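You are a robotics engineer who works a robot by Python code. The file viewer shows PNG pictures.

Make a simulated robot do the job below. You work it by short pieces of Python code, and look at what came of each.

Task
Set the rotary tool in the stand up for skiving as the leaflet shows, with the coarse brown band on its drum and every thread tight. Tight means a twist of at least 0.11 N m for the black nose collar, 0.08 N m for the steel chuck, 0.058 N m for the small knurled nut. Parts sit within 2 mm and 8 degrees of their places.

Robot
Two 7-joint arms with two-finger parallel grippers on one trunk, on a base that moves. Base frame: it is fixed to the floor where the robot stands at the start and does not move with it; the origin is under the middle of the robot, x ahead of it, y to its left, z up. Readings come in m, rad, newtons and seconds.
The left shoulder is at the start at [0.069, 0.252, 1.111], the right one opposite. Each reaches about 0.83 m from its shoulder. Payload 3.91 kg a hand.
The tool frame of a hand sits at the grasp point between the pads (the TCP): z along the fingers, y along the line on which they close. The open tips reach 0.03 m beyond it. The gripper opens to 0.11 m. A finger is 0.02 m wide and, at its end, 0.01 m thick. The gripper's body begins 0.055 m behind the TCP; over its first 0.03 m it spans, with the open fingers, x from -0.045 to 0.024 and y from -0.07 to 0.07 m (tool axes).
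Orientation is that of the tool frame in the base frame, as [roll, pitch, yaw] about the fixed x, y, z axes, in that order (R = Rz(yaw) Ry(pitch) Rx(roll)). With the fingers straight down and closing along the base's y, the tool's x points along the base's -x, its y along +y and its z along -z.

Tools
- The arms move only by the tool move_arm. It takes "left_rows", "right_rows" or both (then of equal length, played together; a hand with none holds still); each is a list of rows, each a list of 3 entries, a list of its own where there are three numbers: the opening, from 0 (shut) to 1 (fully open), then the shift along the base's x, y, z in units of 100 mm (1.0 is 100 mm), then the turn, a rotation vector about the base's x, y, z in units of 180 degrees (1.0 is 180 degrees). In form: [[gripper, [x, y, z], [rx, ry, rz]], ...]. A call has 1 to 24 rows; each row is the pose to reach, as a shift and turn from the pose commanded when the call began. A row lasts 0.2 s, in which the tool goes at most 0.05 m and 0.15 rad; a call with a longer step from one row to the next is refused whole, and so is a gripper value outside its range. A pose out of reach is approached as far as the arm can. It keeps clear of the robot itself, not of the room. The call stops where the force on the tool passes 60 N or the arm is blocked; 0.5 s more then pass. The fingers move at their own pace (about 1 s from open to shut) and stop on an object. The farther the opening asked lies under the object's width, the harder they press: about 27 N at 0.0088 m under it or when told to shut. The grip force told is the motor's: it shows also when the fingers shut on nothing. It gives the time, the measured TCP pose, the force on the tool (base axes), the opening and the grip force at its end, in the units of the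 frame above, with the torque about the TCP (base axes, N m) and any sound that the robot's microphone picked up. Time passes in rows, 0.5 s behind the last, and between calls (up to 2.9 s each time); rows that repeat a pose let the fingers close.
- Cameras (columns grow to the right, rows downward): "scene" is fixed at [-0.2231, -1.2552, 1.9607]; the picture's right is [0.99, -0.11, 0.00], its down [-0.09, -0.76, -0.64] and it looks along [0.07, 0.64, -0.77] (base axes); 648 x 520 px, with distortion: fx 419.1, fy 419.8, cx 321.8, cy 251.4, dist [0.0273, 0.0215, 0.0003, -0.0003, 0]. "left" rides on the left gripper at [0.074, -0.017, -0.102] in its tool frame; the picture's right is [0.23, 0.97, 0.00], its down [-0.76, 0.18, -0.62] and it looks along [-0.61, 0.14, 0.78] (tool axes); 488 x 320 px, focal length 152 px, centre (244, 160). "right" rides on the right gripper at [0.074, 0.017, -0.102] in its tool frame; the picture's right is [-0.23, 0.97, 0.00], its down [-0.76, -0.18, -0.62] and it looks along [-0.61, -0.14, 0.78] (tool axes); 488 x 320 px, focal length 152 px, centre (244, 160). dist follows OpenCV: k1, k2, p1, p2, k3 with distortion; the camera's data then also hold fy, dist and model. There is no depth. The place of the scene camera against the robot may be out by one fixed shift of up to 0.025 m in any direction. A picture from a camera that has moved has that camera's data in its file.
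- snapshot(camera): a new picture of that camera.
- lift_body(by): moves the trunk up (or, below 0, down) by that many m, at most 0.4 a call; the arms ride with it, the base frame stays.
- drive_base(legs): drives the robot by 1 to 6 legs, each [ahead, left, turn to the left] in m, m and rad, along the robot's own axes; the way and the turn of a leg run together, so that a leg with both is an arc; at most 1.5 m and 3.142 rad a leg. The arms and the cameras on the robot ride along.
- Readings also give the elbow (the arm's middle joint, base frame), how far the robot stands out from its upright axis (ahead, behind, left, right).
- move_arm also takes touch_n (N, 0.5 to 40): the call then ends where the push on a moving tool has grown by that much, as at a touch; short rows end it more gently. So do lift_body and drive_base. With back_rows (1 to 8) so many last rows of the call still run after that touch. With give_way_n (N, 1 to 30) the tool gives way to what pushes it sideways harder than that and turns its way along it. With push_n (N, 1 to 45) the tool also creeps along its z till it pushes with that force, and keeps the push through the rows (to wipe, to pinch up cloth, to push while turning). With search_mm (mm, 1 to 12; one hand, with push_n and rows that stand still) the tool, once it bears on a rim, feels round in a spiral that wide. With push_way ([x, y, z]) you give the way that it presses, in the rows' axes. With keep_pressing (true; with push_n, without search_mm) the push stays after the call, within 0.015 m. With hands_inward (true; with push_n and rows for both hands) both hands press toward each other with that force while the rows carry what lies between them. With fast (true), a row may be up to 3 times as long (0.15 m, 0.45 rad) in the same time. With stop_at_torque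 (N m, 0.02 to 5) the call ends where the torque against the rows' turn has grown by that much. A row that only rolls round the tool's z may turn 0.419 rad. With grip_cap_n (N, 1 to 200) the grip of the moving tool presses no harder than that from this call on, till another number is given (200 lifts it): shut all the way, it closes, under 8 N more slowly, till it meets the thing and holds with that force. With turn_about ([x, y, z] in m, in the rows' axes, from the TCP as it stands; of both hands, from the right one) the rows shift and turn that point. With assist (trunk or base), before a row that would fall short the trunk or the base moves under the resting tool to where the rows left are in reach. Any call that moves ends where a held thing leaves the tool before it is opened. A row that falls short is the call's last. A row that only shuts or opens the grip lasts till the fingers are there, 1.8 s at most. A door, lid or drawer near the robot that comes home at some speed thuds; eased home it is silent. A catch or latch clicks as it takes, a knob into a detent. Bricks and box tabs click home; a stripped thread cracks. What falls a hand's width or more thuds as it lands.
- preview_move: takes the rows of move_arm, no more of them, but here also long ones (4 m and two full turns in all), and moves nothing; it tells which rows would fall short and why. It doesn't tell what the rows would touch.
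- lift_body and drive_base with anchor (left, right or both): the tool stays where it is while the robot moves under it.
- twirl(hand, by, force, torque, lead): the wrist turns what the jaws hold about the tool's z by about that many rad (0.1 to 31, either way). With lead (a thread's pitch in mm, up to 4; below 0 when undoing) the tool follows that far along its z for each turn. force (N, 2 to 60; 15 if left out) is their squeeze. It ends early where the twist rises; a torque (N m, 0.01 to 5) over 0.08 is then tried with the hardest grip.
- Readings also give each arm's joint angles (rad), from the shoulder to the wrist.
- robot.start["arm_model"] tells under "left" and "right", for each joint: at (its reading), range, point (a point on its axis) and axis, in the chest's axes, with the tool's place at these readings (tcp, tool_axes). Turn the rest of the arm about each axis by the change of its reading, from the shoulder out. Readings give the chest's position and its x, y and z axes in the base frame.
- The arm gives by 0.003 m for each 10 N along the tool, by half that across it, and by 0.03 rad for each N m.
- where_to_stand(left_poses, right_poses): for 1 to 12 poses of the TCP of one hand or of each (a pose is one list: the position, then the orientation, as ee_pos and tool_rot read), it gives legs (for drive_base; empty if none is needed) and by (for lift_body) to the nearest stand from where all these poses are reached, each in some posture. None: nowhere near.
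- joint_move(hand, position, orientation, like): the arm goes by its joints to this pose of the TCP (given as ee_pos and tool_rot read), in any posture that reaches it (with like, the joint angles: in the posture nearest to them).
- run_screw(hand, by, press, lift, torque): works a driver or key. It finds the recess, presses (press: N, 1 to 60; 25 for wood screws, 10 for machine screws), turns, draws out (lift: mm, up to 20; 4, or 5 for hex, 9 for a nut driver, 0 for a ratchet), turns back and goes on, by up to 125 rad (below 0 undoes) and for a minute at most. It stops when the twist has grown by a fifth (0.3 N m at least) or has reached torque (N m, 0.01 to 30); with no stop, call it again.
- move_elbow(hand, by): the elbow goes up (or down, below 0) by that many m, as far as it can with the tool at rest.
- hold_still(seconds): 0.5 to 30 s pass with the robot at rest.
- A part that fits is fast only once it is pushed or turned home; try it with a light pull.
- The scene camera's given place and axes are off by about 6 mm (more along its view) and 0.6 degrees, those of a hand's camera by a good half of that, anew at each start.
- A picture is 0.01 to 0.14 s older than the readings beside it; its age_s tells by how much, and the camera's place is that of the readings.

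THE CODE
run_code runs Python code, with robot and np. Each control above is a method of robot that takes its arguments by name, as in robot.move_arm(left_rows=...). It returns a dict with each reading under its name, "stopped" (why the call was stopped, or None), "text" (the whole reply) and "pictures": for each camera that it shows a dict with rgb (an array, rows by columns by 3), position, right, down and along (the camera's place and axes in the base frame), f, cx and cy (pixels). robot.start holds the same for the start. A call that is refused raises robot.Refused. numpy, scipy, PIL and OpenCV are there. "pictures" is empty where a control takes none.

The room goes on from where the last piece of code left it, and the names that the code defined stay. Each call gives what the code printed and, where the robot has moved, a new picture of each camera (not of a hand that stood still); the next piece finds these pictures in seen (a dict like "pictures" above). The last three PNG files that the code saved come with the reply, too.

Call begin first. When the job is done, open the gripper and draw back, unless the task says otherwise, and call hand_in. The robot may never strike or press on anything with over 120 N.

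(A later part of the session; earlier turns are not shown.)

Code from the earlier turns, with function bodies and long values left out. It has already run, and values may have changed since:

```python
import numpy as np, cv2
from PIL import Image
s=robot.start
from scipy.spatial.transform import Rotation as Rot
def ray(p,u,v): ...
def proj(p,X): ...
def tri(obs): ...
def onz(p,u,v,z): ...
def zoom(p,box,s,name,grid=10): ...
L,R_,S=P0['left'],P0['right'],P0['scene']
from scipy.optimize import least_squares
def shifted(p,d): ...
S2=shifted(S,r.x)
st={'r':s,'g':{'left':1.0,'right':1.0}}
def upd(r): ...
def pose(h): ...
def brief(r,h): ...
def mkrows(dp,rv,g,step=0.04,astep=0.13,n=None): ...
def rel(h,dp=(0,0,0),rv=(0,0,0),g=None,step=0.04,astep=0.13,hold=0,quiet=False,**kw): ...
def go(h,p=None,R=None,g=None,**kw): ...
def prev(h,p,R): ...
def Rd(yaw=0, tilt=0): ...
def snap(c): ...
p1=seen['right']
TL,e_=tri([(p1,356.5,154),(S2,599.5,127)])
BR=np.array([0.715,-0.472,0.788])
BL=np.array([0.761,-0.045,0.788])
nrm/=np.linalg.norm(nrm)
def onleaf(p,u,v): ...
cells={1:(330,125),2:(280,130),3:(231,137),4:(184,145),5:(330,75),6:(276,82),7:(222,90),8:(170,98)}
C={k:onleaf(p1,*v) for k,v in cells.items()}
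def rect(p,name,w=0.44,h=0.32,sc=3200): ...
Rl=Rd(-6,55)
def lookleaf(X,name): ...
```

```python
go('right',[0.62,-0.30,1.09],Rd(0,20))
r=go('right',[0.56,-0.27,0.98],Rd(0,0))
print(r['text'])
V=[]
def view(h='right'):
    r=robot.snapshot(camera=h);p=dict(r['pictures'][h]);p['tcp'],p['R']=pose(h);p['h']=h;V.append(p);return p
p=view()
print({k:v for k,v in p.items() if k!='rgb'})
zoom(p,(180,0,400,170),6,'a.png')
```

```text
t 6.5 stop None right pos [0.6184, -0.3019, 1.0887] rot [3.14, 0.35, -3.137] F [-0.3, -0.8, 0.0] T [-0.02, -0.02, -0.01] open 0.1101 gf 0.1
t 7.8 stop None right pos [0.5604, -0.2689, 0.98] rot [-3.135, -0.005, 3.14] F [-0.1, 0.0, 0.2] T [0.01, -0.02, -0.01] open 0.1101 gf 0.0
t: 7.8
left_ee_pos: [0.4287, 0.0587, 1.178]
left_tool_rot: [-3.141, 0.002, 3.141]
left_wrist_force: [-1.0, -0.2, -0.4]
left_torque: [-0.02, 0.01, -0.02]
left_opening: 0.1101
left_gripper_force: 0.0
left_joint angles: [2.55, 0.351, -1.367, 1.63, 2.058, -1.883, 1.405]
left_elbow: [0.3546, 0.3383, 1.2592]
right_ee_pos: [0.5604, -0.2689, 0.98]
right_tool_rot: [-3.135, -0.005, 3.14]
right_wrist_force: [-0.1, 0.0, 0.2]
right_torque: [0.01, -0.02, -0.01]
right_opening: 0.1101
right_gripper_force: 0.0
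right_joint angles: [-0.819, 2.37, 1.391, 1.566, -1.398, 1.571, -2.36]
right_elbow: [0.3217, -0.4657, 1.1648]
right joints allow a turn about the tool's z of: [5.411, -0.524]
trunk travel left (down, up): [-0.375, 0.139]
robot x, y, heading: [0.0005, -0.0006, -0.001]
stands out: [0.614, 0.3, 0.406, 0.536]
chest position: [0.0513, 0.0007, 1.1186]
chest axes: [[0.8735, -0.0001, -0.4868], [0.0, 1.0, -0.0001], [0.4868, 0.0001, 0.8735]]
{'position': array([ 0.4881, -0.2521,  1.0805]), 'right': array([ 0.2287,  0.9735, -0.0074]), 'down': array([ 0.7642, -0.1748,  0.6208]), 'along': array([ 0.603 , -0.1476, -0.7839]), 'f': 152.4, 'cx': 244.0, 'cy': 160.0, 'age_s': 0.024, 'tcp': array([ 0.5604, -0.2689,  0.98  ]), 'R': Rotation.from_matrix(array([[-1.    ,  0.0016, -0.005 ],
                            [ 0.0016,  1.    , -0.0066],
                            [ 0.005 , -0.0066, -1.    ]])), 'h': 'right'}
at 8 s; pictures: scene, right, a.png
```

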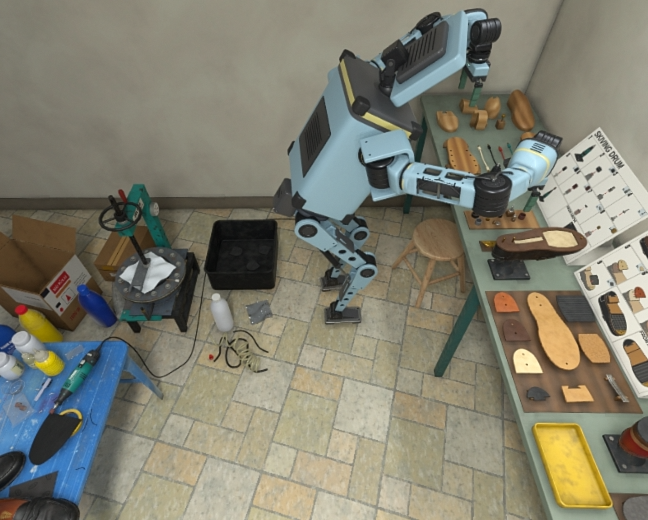

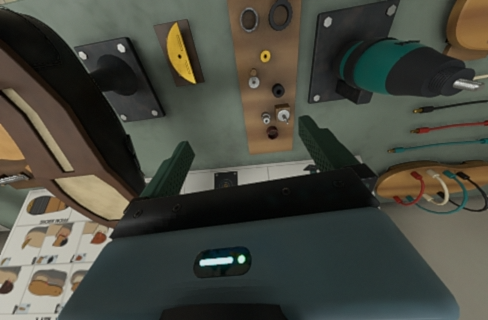

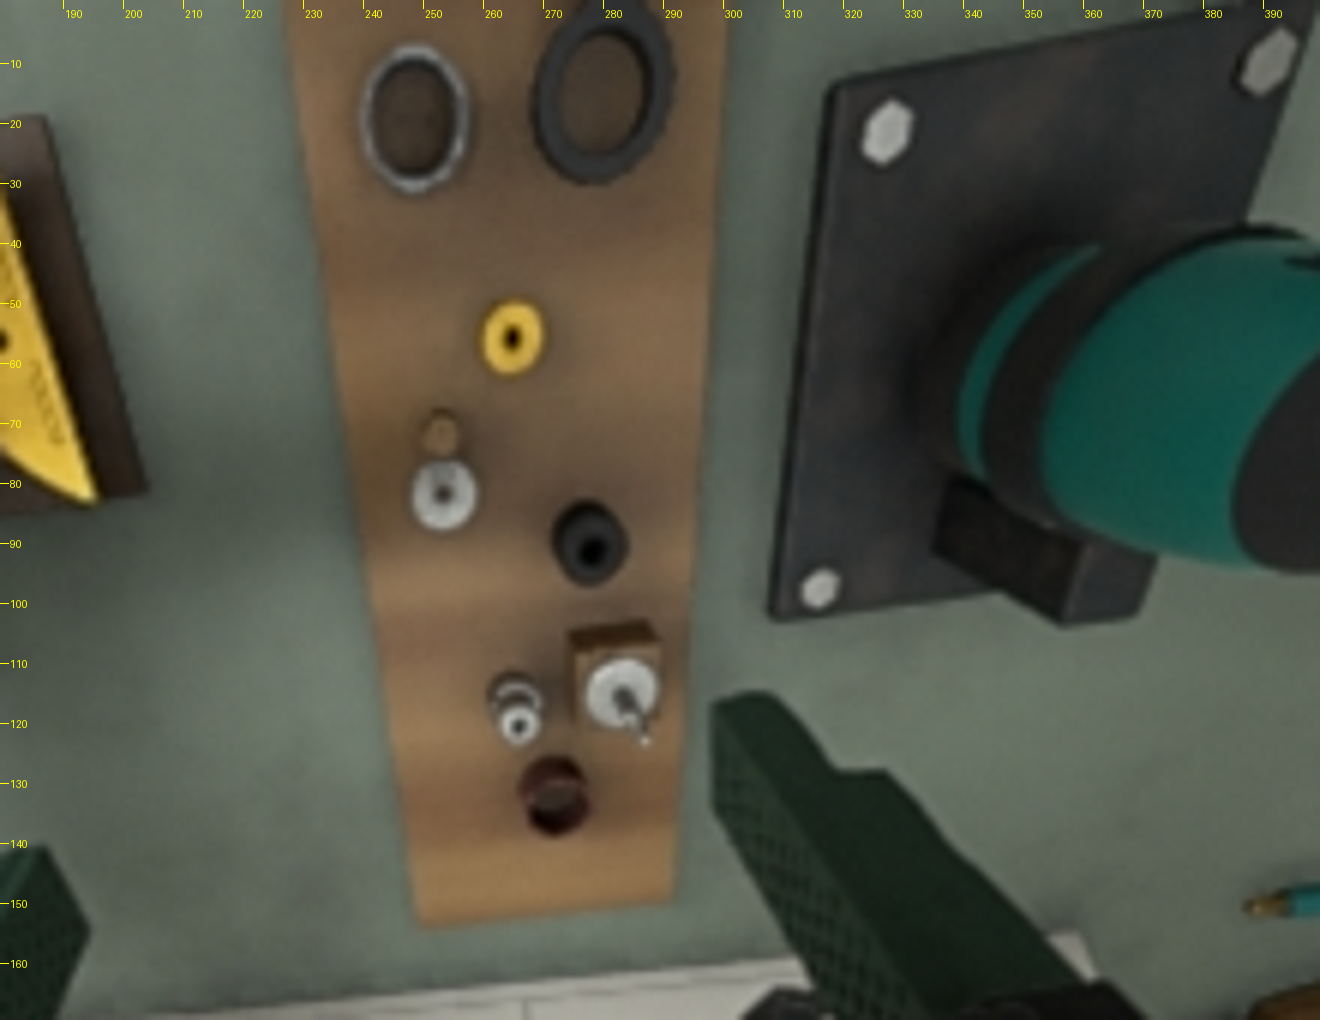

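```python
go('right',[0.60,-0.26,0.895],Rd(0,0));p=view();zoom(p,(190,0,350,150),7,'a.png')
go('right',[0.54,-0.26,0.885],Rd(0,0));p=view();zoom(p,(190,0,350,150),7,'b.png')
go('right',[0.47,-0.25,0.875],Rd(0,0));p=view();zoom(p,(190,0,350,150),7,'c.png')
print(st['r']['right_joint angles'])
```

```text
t 8.8 stop None right pos [0.6015, -0.2581, 0.8934] rot [3.14, 0.002, 3.141] F [-0.9, 0.6, 0.7] T [-0.01, 0.0, 0.0] open 0.1101 gf 0.0
t 9.7 stop None right pos [0.5385, -0.2599, 0.8874] rot [3.14, 0.006, 3.138] F [0.6, -0.4, -0.1] T [0.03, 0.02, -0.02] open 0.1101 gf 0.2
t 10.6 stop None right pos [0.4721, -0.2519, 0.8744] rot [3.139, -0.002, -3.135] F [0.2, -0.3, -0.3] T [0.03, -0.01, -0.01] open 0.1101 gf 0.0
[-0.848, 2.265, 1.133, 1.958, -1.534, 1.271, -2.1]
at 11 s; pictures: scene, right, a.png, b.png, c.png
```

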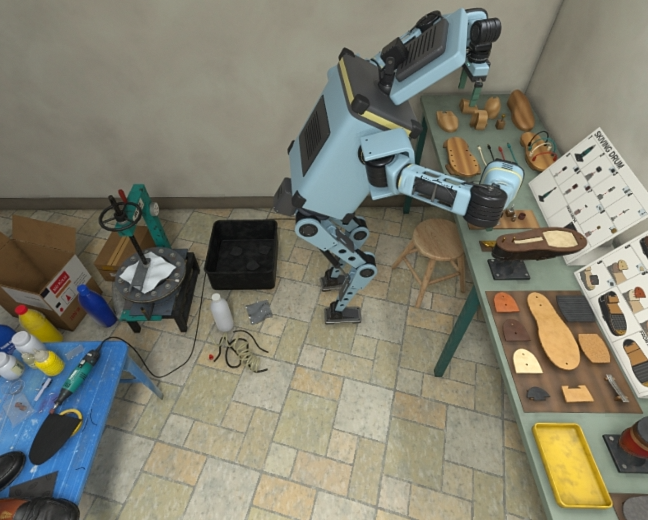

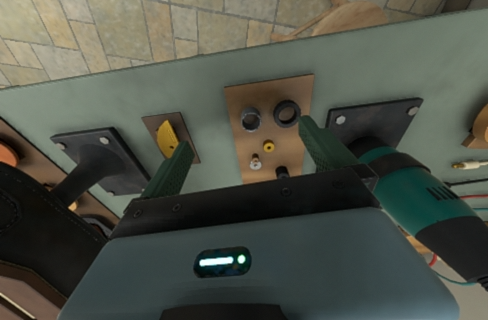

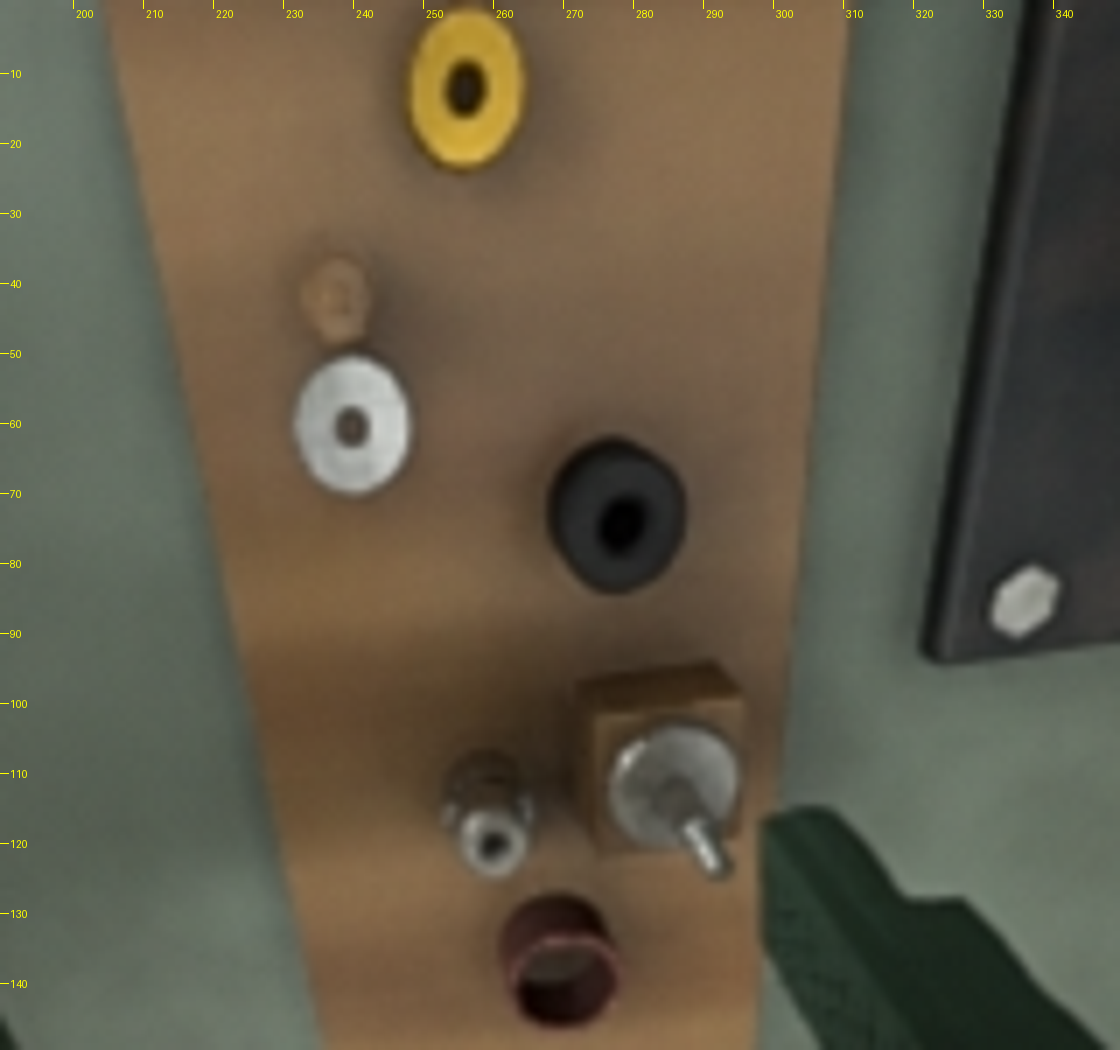

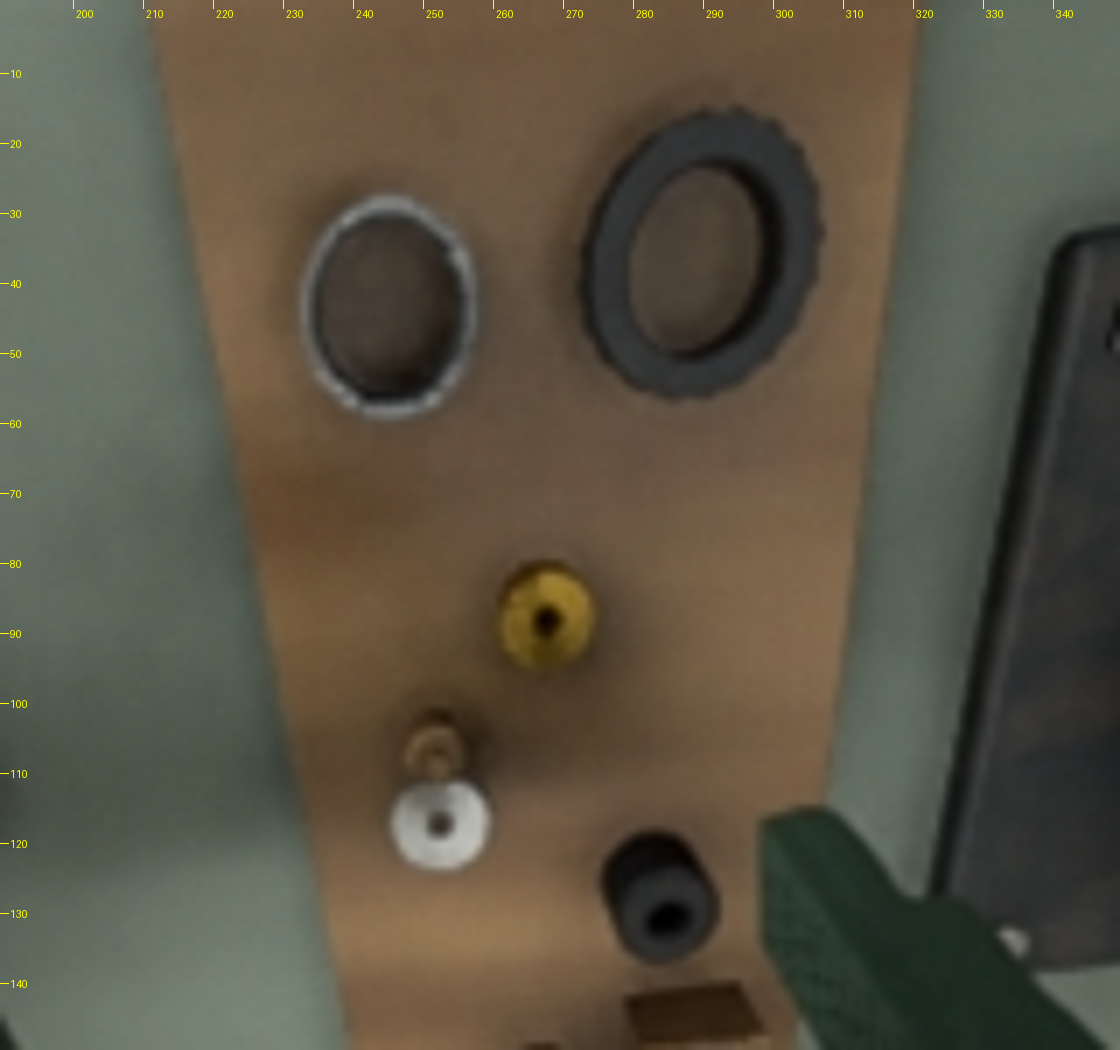

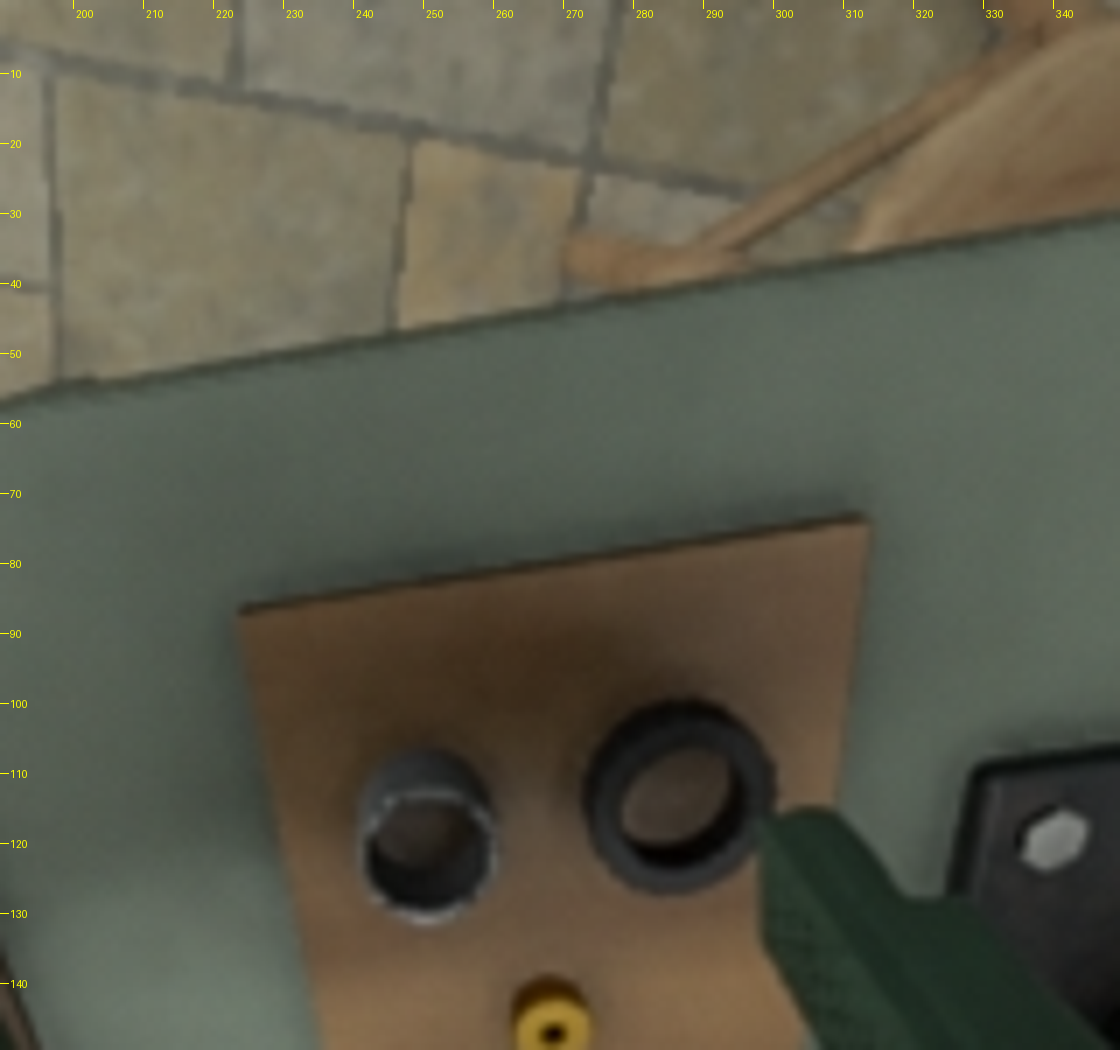

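```python
go('right',[0.54,-0.27,0.93],Rd(0,0),quiet=True)
for pos,yw,tl in [([0.55,-0.26,0.91],30,0),([0.55,-0.27,0.92],-45,0),([0.54,-0.27,0.93],-90,0),([0.53,-0.27,0.93],-135,0),([0.52,-0.27,0.92],-175,0)]:
    prev('right',pos,Rd(yw,tl))
    r=go('right',pos,Rd(yw,tl),hold=2);view();print(r['right_joint angles'],r['right_elbow'])
def sheet(ps,name,s=2,cols=2,h=200):
    W=488*s;H=h*s
    im=Image.new('RGB',(W*cols,H*((len(ps)+cols-1)//cols)))
    for i,p in enumerate(ps): im.paste(zoom(p,(0,0,488,h),s,None,grid=50),((i%cols)*W,(i//cols)*H))
    im.save(name)
sheet(V[4:],'a.png')
```

```text
every row is in reach
t 13.2 stop None right pos [0.549, -0.261, 0.9082] rot [3.141, -0.001, -2.617] F [-0.2, 0.5, -0.4] T [-0.02, 0.0, 0.0] open 0.1101 gf 0.0
[-0.831, 2.384, 1.178, 1.635, -1.408, 1.34, -2.841] [0.323, -0.4634, 1.1656]
every row is in reach
t 15.9 stop None right pos [0.5496, -0.27, 0.9217] rot [-3.139, -0.002, 2.354] F [0.1, -0.3, 0.8] T [0.0, 0.0, 0.04] open 0.1101 gf 0.1
[-0.787, 2.375, 1.134, 1.63, -1.37, 1.332, -1.56] [0.3187, -0.4607, 1.1814]
every row is in reach
t 17.8 stop None right pos [0.54, -0.269, 0.9298] rot [-3.14, 0.002, 1.573] F [-0.7, 1.0, 0.1] T [0.05, 0.04, -0.02] open 0.1101 gf 0.1
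[-0.735, 2.363, 1.101, 1.674, -1.349, 1.33, -0.761] [0.3112, -0.4665, 1.1898]
every row is in reach
t 19.9 stop None right pos [0.5319, -0.2713, 0.9287] rot [-3.141, 0.002, 0.781] F [0.7, -0.3, -0.3] T [-0.02, 0.01, 0.01] open 0.1101 gf 0.1
[-0.709, 2.349, 1.054, 1.716, -1.344, 1.299, 0.044] [0.3087, -0.4713, 1.1983]
every row is in reach
t 21.5 stop None right pos [0.5181, -0.2699, 0.9224] rot [3.141, 0.0, 0.085] F [0.2, 0.3, 0.4] T [-0.02, 0.01, 0.02] open 0.1101 gf 0.1
[-0.642, 2.347, 0.969, 1.777, -1.326, 1.239, 0.768] [0.3039, -0.4742, 1.2047]
at 22 s; pictures: scene, right, a.png
```

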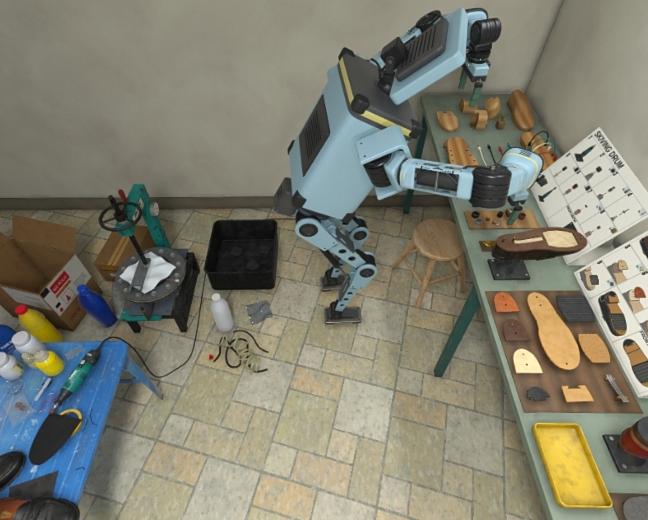

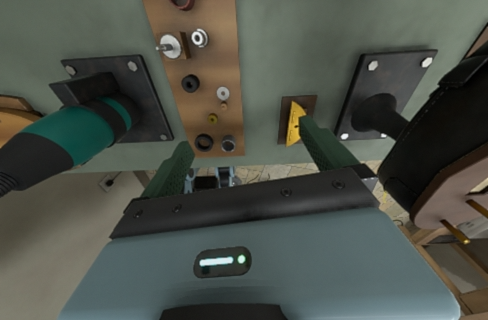

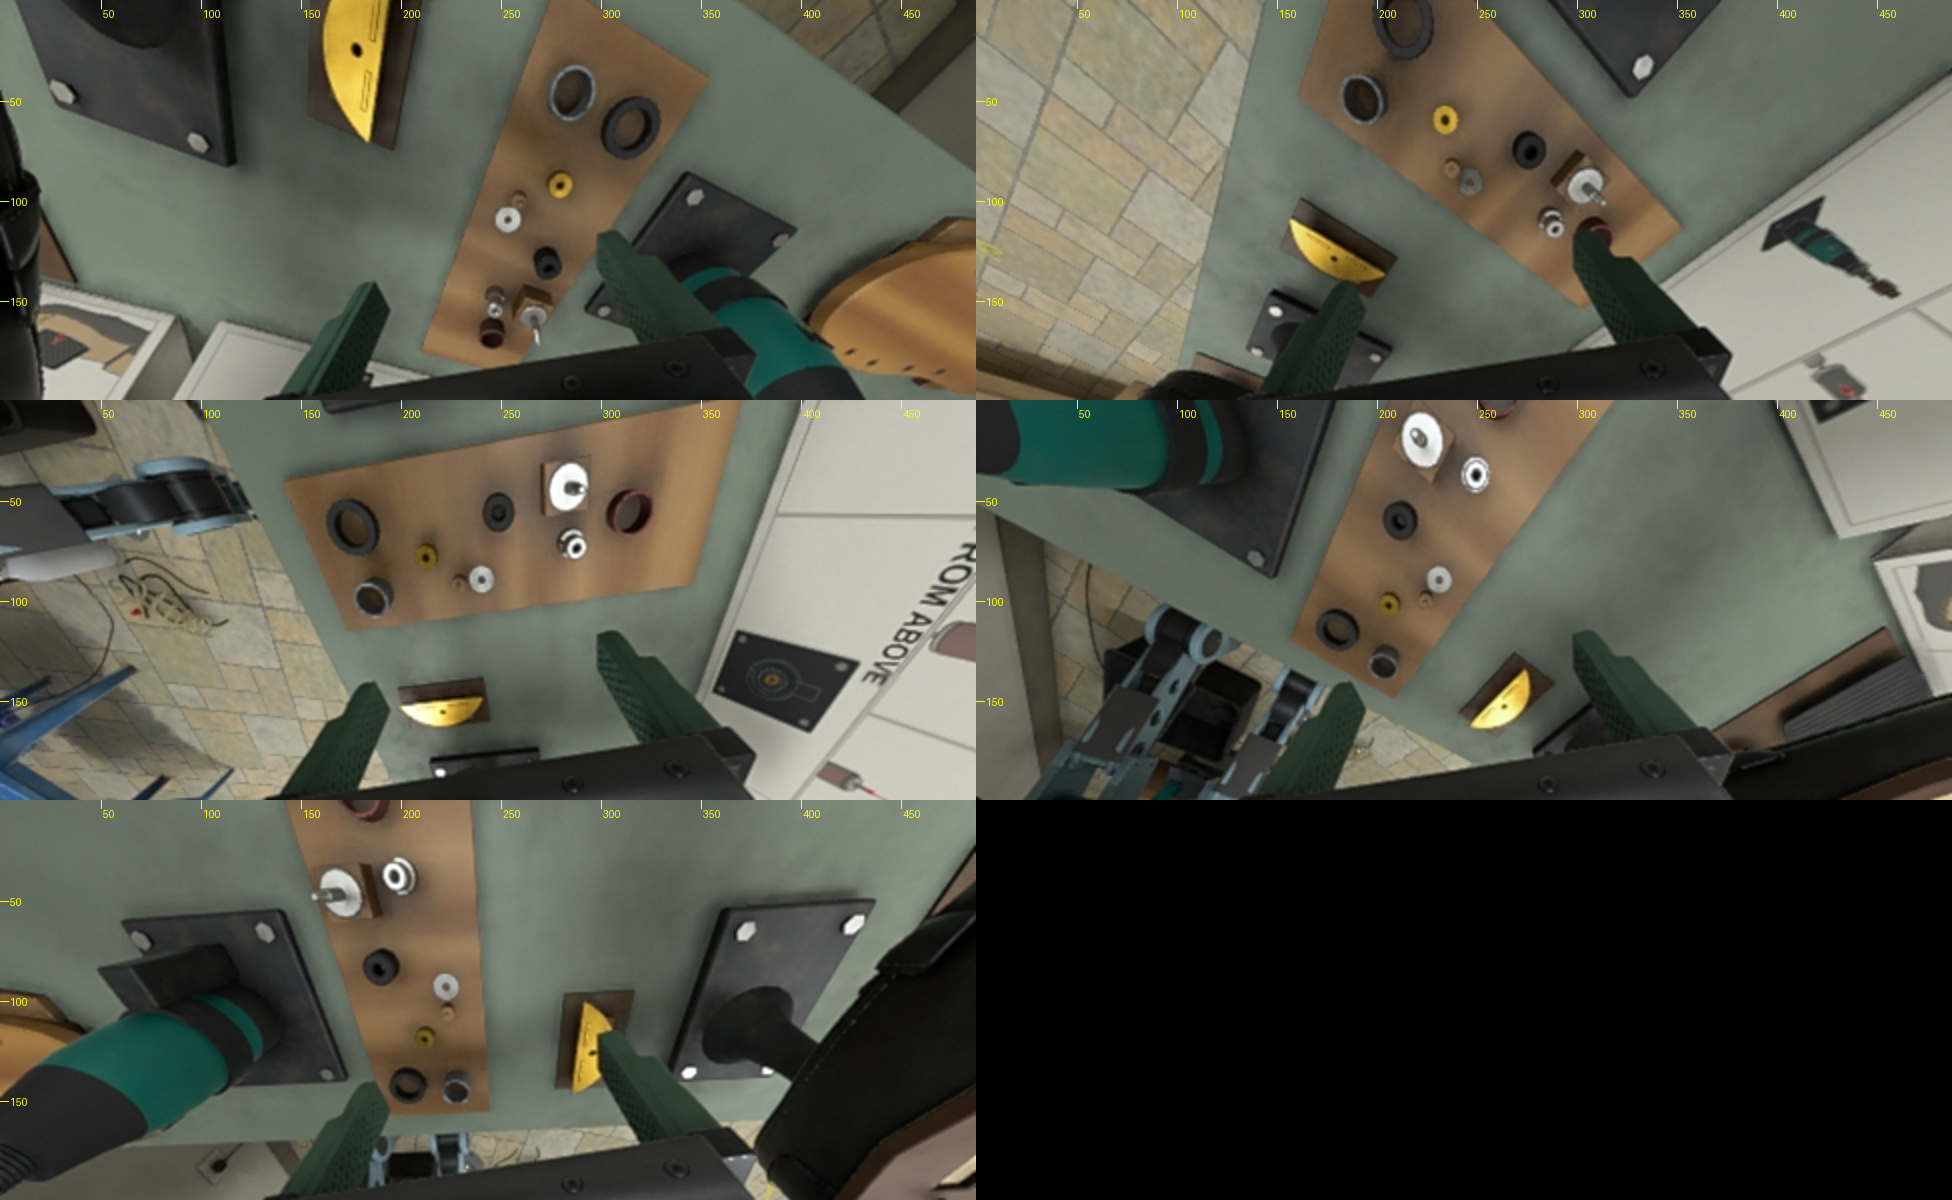

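```python
from scipy import ndimage as ndi
def blob(p,u,v,dark,rad):
    g=p['rgb'].astype(float).mean(2)
    s=8;x0=int(round(u))-rad-2;y0=int(round(v))-rad-2;n=2*rad+5
    if x0<0 or y0<0 or x0+n>488 or y0+n>320: return None
    pt=cv2.resize(g[y0:y0+n,x0:x0+n],None,fx=s,fy=s,interpolation=cv2.INTER_CUBIC)
    if dark: pt=-pt
    yy,xx=np.mgrid[:n*s,:n*s];X=x0+(xx+.5)/s-.5;Y=y0+(yy+.5)/s-.5
    d=np.hypot(X-u,Y-v)
    i=np.argmax(np.where(d<1.6,pt,-1e9));pk=pt.flat[i]
    d=np.hypot(X-X.flat[i],Y-Y.flat[i]) if dark else d
    bg=np.percentile(pt[d<rad],20)
    lab,_=ndi.label((pt>(pk+bg)/2)&(d<rad));m=lab==lab.flat[i]
    if lab.flat[i]==0: return None
    return X[m].mean(),Y[m].mean()
def sh(i,x,y):
    j=i-4;return (i,(x-(j%2)*976)/2-.25,(y-(j//2)*400)/2-.25)
F={
'washer':(1,3,[(0,253.3,81.8),(1,239.8,60.5),(2,252.3,117.3),sh(4,508,219),sh(5,1470,181),sh(6,481,579),sh(7,1439,580),sh(8,446,986)]),
'nut':(1,4,[(0,264.8,55.7),(1,256,12),(2,267.6,88),(3,268.5,147),sh(4,560,185),sh(5,1445,120),sh(6,426,557),sh(7,1389,605),sh(8,425,1038)]),
'chuck':(1,3,[(0,266,120.3),(1,259.8,120),sh(4,495,311),sh(5,1554,228),sh(6,576,547),sh(7,1476,474),sh(8,394,876)]),
'bhole':(1,4,[(0,179.5,56),sh(4,357,49),sh(5,1333,259),sh(6,443,712),sh(7,1504,706),sh(8,592,1052)]),
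's1':(0,8,[(0,327.3,21.5),(3,340,119.5),sh(4,695,196),sh(7,1256,558),sh(8,327,1074)]),
's2':(0,8,[(0,316,97.5),(1,336,85.5),sh(5,1643,67),sh(8,264,932)]),
's3':(0,8,[(0,121.5,47.5),sh(4,62,92),sh(5,1275,311),sh(6,440,772),sh(8,689,1072)]),
's4':(0,8,[(0,154.5,112),sh(4,198,142),sh(8,745,930)]),
}
OB={}
for k,(dk,rad,o) in F.items():
    OB[k]=[]
    for i,u,v in o:
        b=blob(V[i],u,v,dk,rad)
        if b: OB[k].append((i,*b))
    X,e=tri([(V[i],u,v) for i,u,v in OB[k]]);print(k,X,np.round(np.array(e).T,1).tolist())
def camfix(p,c):
    # c: shift (camera axes) and rotation vector (camera axes)
    M=np.stack([p['right'],p['down'],p['along']],1);U,_,Vt=np.linalg.svd(M);M=U@Vt
    q=dict(p);q['position']=np.array(p['position'])+M@c[:3]
    M2=M@Rot.from_rotvec(c[3:6]).as_matrix();q['right'],q['down'],q['along']=M2.T
    if len(c)>6:q['f']=p['f']*(1+c[6])
    return q
keys=list(OB)
def res(x):
    c=x[:6];out=[c[:3]/0.004*0.2,c[3:]/0.006*0.2]
    Q={i:camfix(V[i],c) for i in range(len(V))}
    for j,k in enumerate(keys):
        X=x[6+3*j:9+3*j]
        for i,u,v in OB[k]: out.append(proj(Q[i],X)-[u,v])
    return np.concatenate(out)
x0=np.concatenate([np.zeros(6)]+[tri([(V[i],u,v) for i,u,v in OB[k]])[0] for k in keys])
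sol=least_squares(res,x0,loss='soft_l1',f_scale=0.3,x_scale=0.001)
print(sol.x[:6],np.sqrt(np.mean(sol.fun[6:]**2)))
cov=np.linalg.inv(sol.jac.T@sol.jac)*0.2**2;print(np.sqrt(np.diag(cov))[:12])
CR=sol.x[:6]
for j,k in enumerate(keys):
    X,e=tri([(camfix(V[i],CR),u,v) for i,u,v in OB[k]]);print(k,sol.x[6+3*j:9+3*j],np.round(np.array(e).T,1).tolist())
```

```text
washer [ 0.5418 -0.2502  0.8117] [[0.7, 1.6, 1.2, 1.2, 0.8, 0.5, 2.4, 1.9], [-0.9, -3.3, 1.0, -0.3, 1.2, 0.3, 0.0, 0.6]]
nut [ 0.5112 -0.2281  0.8162] [[0.5, 1.7, 1.1, 1.1, 1.2, 0.8, 0.9, 2.6, 2.0], [-1.5, -5.2, -0.6, 1.7, -1.0, 1.1, -0.1, -0.5, -0.1]]
chuck [ 0.6002 -0.2408  0.8351] [[0.7, 1.9, 1.3, 0.4, 0.5, 3.0, 2.1], [-1.2, -1.7, 0.8, 1.2, 0.5, 0.1, 0.5]]
bhole [ 0.4836 -0.3459  0.8188] [[1.1, 0.9, 0.9, 0.5, 1.8, -0.2], [-1.4, -1.4, 0.5, 0.1, 0.3, 1.0]]
s1 [ 0.4934 -0.1442  0.8142] [[0.8, 2.2, 1.9, 2.1, 1.6], [-1.7, 1.7, -0.9, -1.0, -0.3]]
s2 [ 0.5883 -0.1544  0.8173] [[0.3, 2.9, 0.3, 1.8], [-0.4, -1.8, 2.6, -0.4]]
s3 [ 0.4879 -0.3652  0.8954] [[20.9, 63.8, 7.2, 2.9, -7.5], [22.5, -38.7, 19.1, 11.9, 18.4]]
s4 [ 0.5494 -0.4288  0.8185] [[1.4, 0.1, 2.9], [-0.7, 0.2, -0.2]]
[ 0.0032 -0.003  -0.0022 -0.0011 -0.0052  0.0041] 11.721540216197461
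[0.0004 0.0028 0.0034 0.0015 0.0021 0.0023 0.0002 0.0002 0.0045 0.0002 0.0002 0.0044]
washer [ 0.5425 -0.2487  0.8001] [[-0.1, 0.7, -0.0, -0.3, -0.1, -0.8, 0.5, 0.0], [0.0, 0.0, 0.1, -0.1, 0.9, -0.6, -0.5, 0.5]]
nut [ 0.5108 -0.2255  0.8083] [[-0.2, 0.4, -0.1, 0.4, -0.3, -0.2, -0.8, 0.4, -0.1], [-0.1, 0.1, -0.2, -0.3, 0.4, 1.3, -0.5, -0.5, 0.5]]
chuck [ 0.6044 -0.2394  0.8233] [[-0.2, 0.5, -0.2, -0.7, -0.9, 0.6, -0.2], [-0.2, -0.1, 0.3, 0.7, -0.7, -1.1, 0.2]]
bhole [ 0.4809 -0.3492  0.8069] [[-0.7, -1.2, 0.3, -0.3, 0.8, -1.6], [-0.2, -0.4, 0.3, -0.4, -0.2, 0.5]]
s1 [ 0.4927 -0.139   0.8069] [[-0.3, 0.8, -0.3, 0.2, 0.3], [-0.2, -0.1, 0.3, -0.4, 0.3]]
s2 [ 0.5921 -0.1464  0.8031] [[0.2, 0.6, -0.7, -0.0], [-0.1, -0.2, 0.7, -0.3]]
s3 [ 0.4535 -0.4262  0.8096] [[18.2, 61.9, 6.5, 1.9, -9.6], [24.2, -36.7, 18.6, 11.2, 17.4]]
s4 [ 0.549  -0.4374  0.8057] [[0.1, -0.1, 0.1], [-0.1, 0.1, -0.0]]
at 22 s; pictures: none, as the robot has not moved
```

```python
OB.pop('s3');keys=list(OB)
for p in V:
    M=np.stack([p['right'],p['down'],p['along']],1)
    print(p['R'].inv().apply(p['position']-p['tcp']), (p['R'].inv()*Rot.from_matrix(M)).as_rotvec())
def BA(V,OB,sp=0.0004,sr=0.002,sig=0.15,useF=False):
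    keys=list(OB);n=len(V);m=len(keys)
    def res(x):
        c=x[:7];out=[c[:3]/0.003,c[3:6]/0.006,[c[6]/(0.01 if useF else 1e-5)]]
        D=x[7+3*m:].reshape(n,6);out.append((D/([sp]*3+[sr]*3)).ravel())
        Q={i:camfix(V[i],c+np.r_[D[i],0]) for i in range(n)}
        for j,k in enumerate(keys):
            X=x[7+3*j:10+3*j]
            for i,u,v in OB[k]: out.append((proj(Q[i],X)-[u,v])/sig)
        return np.concatenate(out)
    x0=np.concatenate([np.zeros(7)]+[tri([(V[i],u,v) for i,u,v in OB[k]])[0] for k in keys]+[np.zeros(6*n)])
    sol=least_squares(res,x0,x_scale=0.001)
    sd=np.sqrt(np.diag(np.linalg.inv(sol.jac.T@sol.jac)))
    print('cam',sol.x[:7],'sd',sd[:7],'rms px',np.sqrt(np.mean(sol.fun[7+6*n:]**2))*sig,'cost',sol.cost)
    for j,k in enumerate(keys):print(k,sol.x[7+3*j:10+3*j],sd[7+3*j:10+3*j])
    print(sol.x[7+3*m:].reshape(n,6))
    return sol
sol=BA(V,OB);sol2=BA(V,OB,useF=True)
```

```text
[ 0.0728  0.016  -0.1002] [-0.4787 -0.6029  1.7235]
[ 0.0733  0.014  -0.1019] [-0.4778 -0.6052  1.7233]
[ 0.0729  0.0156 -0.1007] [-0.4763 -0.6015  1.7228]
[ 0.0735  0.0174 -0.0998] [-0.4755 -0.6059  1.7256]
[ 0.0737  0.0158 -0.1012] [-0.4759 -0.6013  1.7253]
[ 0.0735  0.0173 -0.1023] [-0.4779 -0.6026  1.7249]
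[ 0.071   0.0186 -0.1022] [-0.4784 -0.6041  1.7238]
[ 0.0709  0.0174 -0.1015] [-0.479  -0.5998  1.723 ]
[ 0.0744  0.0205 -0.1   ] [-0.476  -0.6034  1.721 ]
cam [ 0.0018 -0.002  -0.0016  0.0018  0.0014  0.0028  0.    ] sd [0.0004 0.0019 0.0024 0.0022 0.0028 0.0034 0.    ] rms px 0.18278646418792308 cost 78.96248962691935
washer [ 0.5425 -0.2489  0.8014] [0.0003 0.0003 0.0032]
nut [ 0.5109 -0.2258  0.8091] [0.0003 0.0003 0.0031]
chuck [ 0.6037 -0.2392  0.8251] [0.0004 0.0004 0.0031]
bhole [ 0.4819 -0.3495  0.8086] [0.0005 0.0005 0.0032]
s1 [ 0.4926 -0.1395  0.8072] [0.0006 0.0006 0.0032]
s2 [ 0.5907 -0.1482  0.8069] [0.0006 0.0006 0.0032]
s4 [ 0.549  -0.4344  0.81  ] [0.0008 0.0009 0.0032]
[[-0.0002 -0.      0.0001  0.0001 -0.0007 -0.0004]
 [ 0.0005 -0.0003  0.      0.001   0.002   0.0006]
 [ 0.      0.     -0.0002 -0.0002  0.0004 -0.0003]
 [ 0.0002  0.     -0.0003  0.0002  0.0015  0.0002]
 [-0.0003  0.0003 -0.0003 -0.0003 -0.0006 -0.0009]
 [-0.0001  0.0001  0.001  -0.0027 -0.0001 -0.0008]
 [-0.0004 -0.0003  0.      0.001  -0.0012 -0.0021]
 [ 0.0005 -0.     -0.0008  0.0016  0.0012  0.0013]
 [-0.0001  0.0002  0.0004 -0.0005 -0.0023  0.0028]]
cam [ 0.0019 -0.0036 -0.0028 -0.0008  0.0008  0.0019  0.0147] sd [0.0004 0.0019 0.0024 0.0023 0.0028 0.0034 0.0031] rms px 0.1598175787862241 cost 67.39936011748549
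washer [ 0.5424 -0.249   0.8009] [0.0003 0.0003 0.0032]
nut [ 0.5108 -0.226   0.8082] [0.0003 0.0003 0.0032]
chuck [ 0.6036 -0.2393  0.8237] [0.0004 0.0004 0.0032]
bhole [ 0.4821 -0.349   0.8079] [0.0005 0.0005 0.0032]
s1 [ 0.4925 -0.1401  0.8061] [0.0006 0.0006 0.0032]
s2 [ 0.5905 -0.1487  0.8056] [0.0006 0.0007 0.0032]
s4 [ 0.549  -0.433   0.8095] [0.0008 0.0009 0.0032]
[[-0.0002 -0.0002 -0.0002  0.0015 -0.0005 -0.0005]
 [ 0.0004 -0.0003  0.0002  0.0009  0.0024 -0.0002]
 [ 0.      0.0001 -0.0002 -0.0007  0.0004 -0.0004]
 [ 0.0001  0.0002 -0.0002 -0.0006  0.0012  0.0001]
 [-0.0003  0.0002 -0.0002 -0.0004  0.001  -0.0021]
 [-0.0001  0.      0.001  -0.0028 -0.0012 -0.0001]
 [-0.0004 -0.0003 -0.0002  0.0013 -0.0017 -0.0016]
 [ 0.0005  0.     -0.0008  0.0016  0.001   0.0014]
 [-0.0001  0.0002  0.0005 -0.0007 -0.0025  0.0035]]
at 22 s; pictures: none, as the robot has not moved
```

```python
AM=s['arm_model']
def fk(r,h):
    m=AM[h];T=np.eye(4)
    for q,a,pt,ax in zip(r[h+'_joint angles'],m['at'],m['point'],m['axis']):
        ax=np.array(ax)/np.linalg.norm(ax);Rm=Rot.from_rotvec(ax*(q-a)).as_matrix();A=np.eye(4);A[:3,:3]=Rm;A[:3,3]=np.array(pt)-Rm@pt;T=T@A
    x=T[:3,:3]@m['tcp']+T[:3,3]
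    return np.array(r['chest position'])+np.array(r['chest axes']).T@x
cm=np.zeros(3);log=[]
for d in [(0,0,0),(0.01,0,0),(0.01,0,0),(0,0.01,0),(0,0,-0.01),(-0.01,0,0),(0,0,0),(0,0,0.0005),(0,-0.01,0),(0,0,0.0095),(-0.01,0,0)]:
    r=rel('right',d,hold=1,quiet=True);cm=cm+d
    p=view();log.append((cm.copy(),r,p))
    print(np.array(r['right_ee_pos'])-cm,p['position']-cm,fk(r,'right')-cm,r['right_tool_rot'],r['chest position'])
r2=robot.snapshot(camera='right');print(r2.keys(),r2['text'])
```

```text
[ 0.5183 -0.27    0.9224] [ 0.5941 -0.2838  1.0225] [ 0.5196 -0.2697  0.9226] [3.141, 0.0, 0.087] [0.0516, 0.0009, 1.1255]
[ 0.5189 -0.2697  0.9224] [ 0.5955 -0.2823  1.0229] [ 0.5201 -0.2694  0.922 ] [3.141, 0.0, 0.087] [0.0519, 0.001, 1.1255]
[ 0.5177 -0.2692  0.9203] [ 0.594  -0.2827  1.0226] [ 0.5188 -0.269   0.9211] [3.141, 0.0, 0.087] [0.0513, 0.0009, 1.1256]
[ 0.5189 -0.2683  0.9211] [ 0.5944 -0.2823  1.0234] [ 0.5195 -0.2687  0.921 ] [3.141, 0.0, 0.087] [0.0516, 0.0012, 1.1256]
[ 0.5201 -0.2707  0.9191] [ 0.5945 -0.2839  1.0208] [ 0.5203 -0.27    0.9213] [3.141, 0.0, 0.087] [0.0517, 0.0008, 1.1256]
[ 0.5191 -0.2699  0.922 ] [ 0.5947 -0.2825  1.022 ] [ 0.5202 -0.2684  0.9213] [3.141, -0.001, 0.087] [0.0517, 0.001, 1.1256]
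[ 0.519  -0.2701  0.9221] [ 0.5946 -0.2826  1.0221] [ 0.52   -0.2687  0.9214] [3.141, 0.0, 0.087] [0.0516, 0.0009, 1.1256]
[ 0.519  -0.2701  0.9215] [ 0.5946 -0.2826  1.0215] [ 0.52   -0.2687  0.9209] [3.141, 0.0, 0.087] [0.0516, 0.0009, 1.1256]
[ 0.5181 -0.269   0.9206] [ 0.5942 -0.2821  1.0224] [ 0.5196 -0.2685  0.9212] [3.141, 0.0, 0.087] [0.0516, 0.0011, 1.1256]
[ 0.5178 -0.2693  0.9217] [ 0.5936 -0.281   1.0231] [ 0.5199 -0.2688  0.9217] [3.141, -0.001, 0.087] [0.0514, 0.001, 1.1256]
[ 0.518  -0.2692  0.9206] [ 0.5934 -0.2809  1.0223] [ 0.5193 -0.2676  0.9222] [3.141, -0.001, 0.087] [0.0513, 0.0009, 1.1256]
dict_keys(['stopped', 'text', 'taken', 'pictures']) taken
at 28 s; pictures: scene
```

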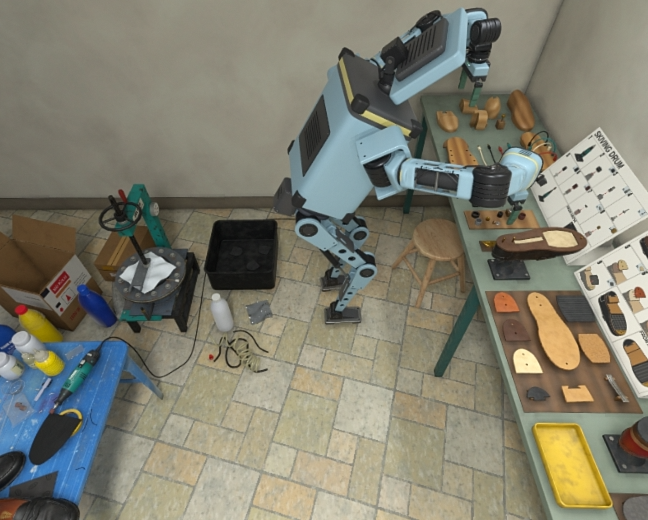

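```python
LM={k:sol.x[7+3*j:10+3*j] for j,k in enumerate(keys)};CR=sol.x[:7]
base=log[0][2]
for cm_,r,p in log:
    q=dict(base);q['position']=base['position']+cm_;q=camfix(q,CR);o=[]
    for k in ('washer','nut','chuck','s2','s4'):
        uv=proj(q,LM[k]);b=blob(p,*uv,F[k][0],F[k][1]);o.append((onz(q,*b,LM[k][2])-LM[k])[:2]*1000)
    print(cm_,np.round(np.ravel(o),1))
```

```text
[0. 0. 0.] [ 0.4  0.2  0.4 -0.2 -0.4  0.1 -0.  -0.1  1.2 -0.1]
[0.01 0.   0.  ] [-0.4 -0.1 -0.3 -0.7  0.1 -0.1 -0.9 -0.3  0.4 -0.3]
[0.02 0.   0.  ] [ 0.6 -0.9  0.5 -1.2  0.4 -0.9  0.4 -0.8  1.4 -1.4]
[0.02 0.01 0.  ] [-0.7 -1.1 -0.6 -1.3 -0.3 -1.  -0.9 -0.9  0.2 -1.3]
[ 0.02  0.01 -0.01] [-0.9  0.7 -0.4  0.1 -0.   0.8 -1.   1.   0.1 -0.2]
[ 0.01  0.01 -0.01] [-0.8 -0.7 -0.8 -1.  -0.1 -0.6 -1.2 -0.5 -0.3 -1.6]
[ 0.01  0.01 -0.01] [-0.7 -0.6 -0.8 -1.  -0.1 -0.6 -1.  -0.4 -0.1 -1.5]
[ 0.01    0.01   -0.0095] [-0.9 -0.5 -1.1 -0.9 -0.  -0.5 -1.  -0.1 -0.1 -2. ]
[ 0.01    0.     -0.0095] [-0.3 -0.8 -0.6 -1.3  0.5 -0.6 -0.4 -0.6  0.5 -1.9]
[0.01 0.   0.  ] [ 0.3 -0.6  0.2 -1.2  0.  -0.8 -0.2 -0.9  0.9 -0.9]
[0. 0. 0.] [ 1.  -1.3  0.6 -1.6  0.3 -1.5  0.6 -1.6  1.4 -1.8]
at 28 s; pictures: none, as the robot has not moved
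```

```python
del V[9:]
def crop(p,X,half=40,s=6,grid=10):
    u,v=proj(camfix(p,CR if p.get('h','right')=='right' else CL),X)
    return zoom(p,(u-half,v-half,u+half,v+half),s,None,grid)
def tile(ims,name,cols=3):
    W,H=ims[0].size;im=Image.new('RGB',(W*min(cols,len(ims)),H*((len(ims)+cols-1)//cols)))
    for i,a in enumerate(ims): im.paste(a,((i%cols)*W,(i//cols)*H))
    im.save(name)
go('right',[0.53,-0.27,1.04],Rd(-175,0),quiet=True)
N0=len(V)
T0=np.array([0.548,-0.105,0.96])
for pos,yw,tl in [([0.548,-0.105,1.025],-175,0),([0.548,-0.105,1.025],-135,0),([0.548,-0.105,1.025],-90,0),([0.548,-0.105,1.025],-45,0),([0.548,-0.105,1.025],0,0)]:
    r=go('right',pos,Rd(yw,tl),hold=2);view();print(r['right_joint angles'],r['right_elbow'])
tile([crop(p,T0) for p in V[N0:]],'a.png')
```

```text
t 30.8 stop None right pos [0.5416, -0.1666, 1.0297] rot [3.137, 0.003, 0.088] F [1.3, 0.3, -0.7] T [-0.01, 0.01, 0.01] open 0.1101 gf 0.1
  >> right hand out of reach, approached as far as the arm can: row 4 (row 4: joint 2 at its end (1 is at the shoulder); short by 0.03 m and 0.0 rad)
[-0.812, 2.564, 1.524, 1.581, -1.356, 1.665, 0.92] [0.3549, -0.4103, 1.1848]
t 31.2 stop None right pos [0.5419, -0.1669, 1.0298] rot [3.137, 0.001, 0.096] F [0.4, 0.1, 0.2] T [0.04, 0.01, 0.0] open 0.1101 gf 0.1
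  >> right hand out of reach, approached as far as the arm can: row 1 (row 1: joint 2 at its end (1 is at the shoulder); short by 0.01 m and 0.105 rad)
[-0.812, 2.564, 1.522, 1.581, -1.354, 1.665, 0.911] [0.3549, -0.4103, 1.1848]
t 31.8 stop None right pos [0.5415, -0.1661, 1.0299] rot [-3.137, 0.0, 0.141] F [0.2, -0.2, -0.6] T [-0.02, 0.02, 0.02] open 0.1101 gf 0.0
  >> right hand out of reach, approached as far as the arm can: row 1 (row 1: joint 2 at its end (1 is at the shoulder); short by 0.004 m and 0.07 rad)
[-0.812, 2.56, 1.524, 1.585, -1.353, 1.658, 0.867] [0.3545, -0.4101, 1.1854]
t 32.4 stop None right pos [0.542, -0.1655, 1.0285] rot [-3.138, 0.0, 0.201] F [0.2, -1.0, 0.3] T [0.02, -0.01, -0.01] open 0.1101 gf 0.0
  >> right hand out of reach, approached as far as the arm can: row 1 (row 1: joint 2 at its end (1 is at the shoulder); short by 0.003 m and 0.07 rad)
[-0.86, 2.562, 1.599, 1.585, -1.393, 1.705, 0.817] [0.355, -0.4089, 1.1731]
t 33.7 stop None right pos [0.542, -0.1662, 1.0304] rot [-3.136, -0.006, 0.374] F [0.8, -0.7, 0.3] T [-0.03, 0.05, -0.02] open 0.1101 gf 0.1
  >> right hand out of reach, approached as far as the arm can: row 1 (row 1: joint 2 at its end (1 is at the shoulder); short by 0.003 m and 0.07 rad)
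[-0.841, 2.559, 1.569, 1.585, -1.379, 1.681, 0.641] [0.3557, -0.4121, 1.1764]
at 34 s; pictures: scene, right, a.png
```

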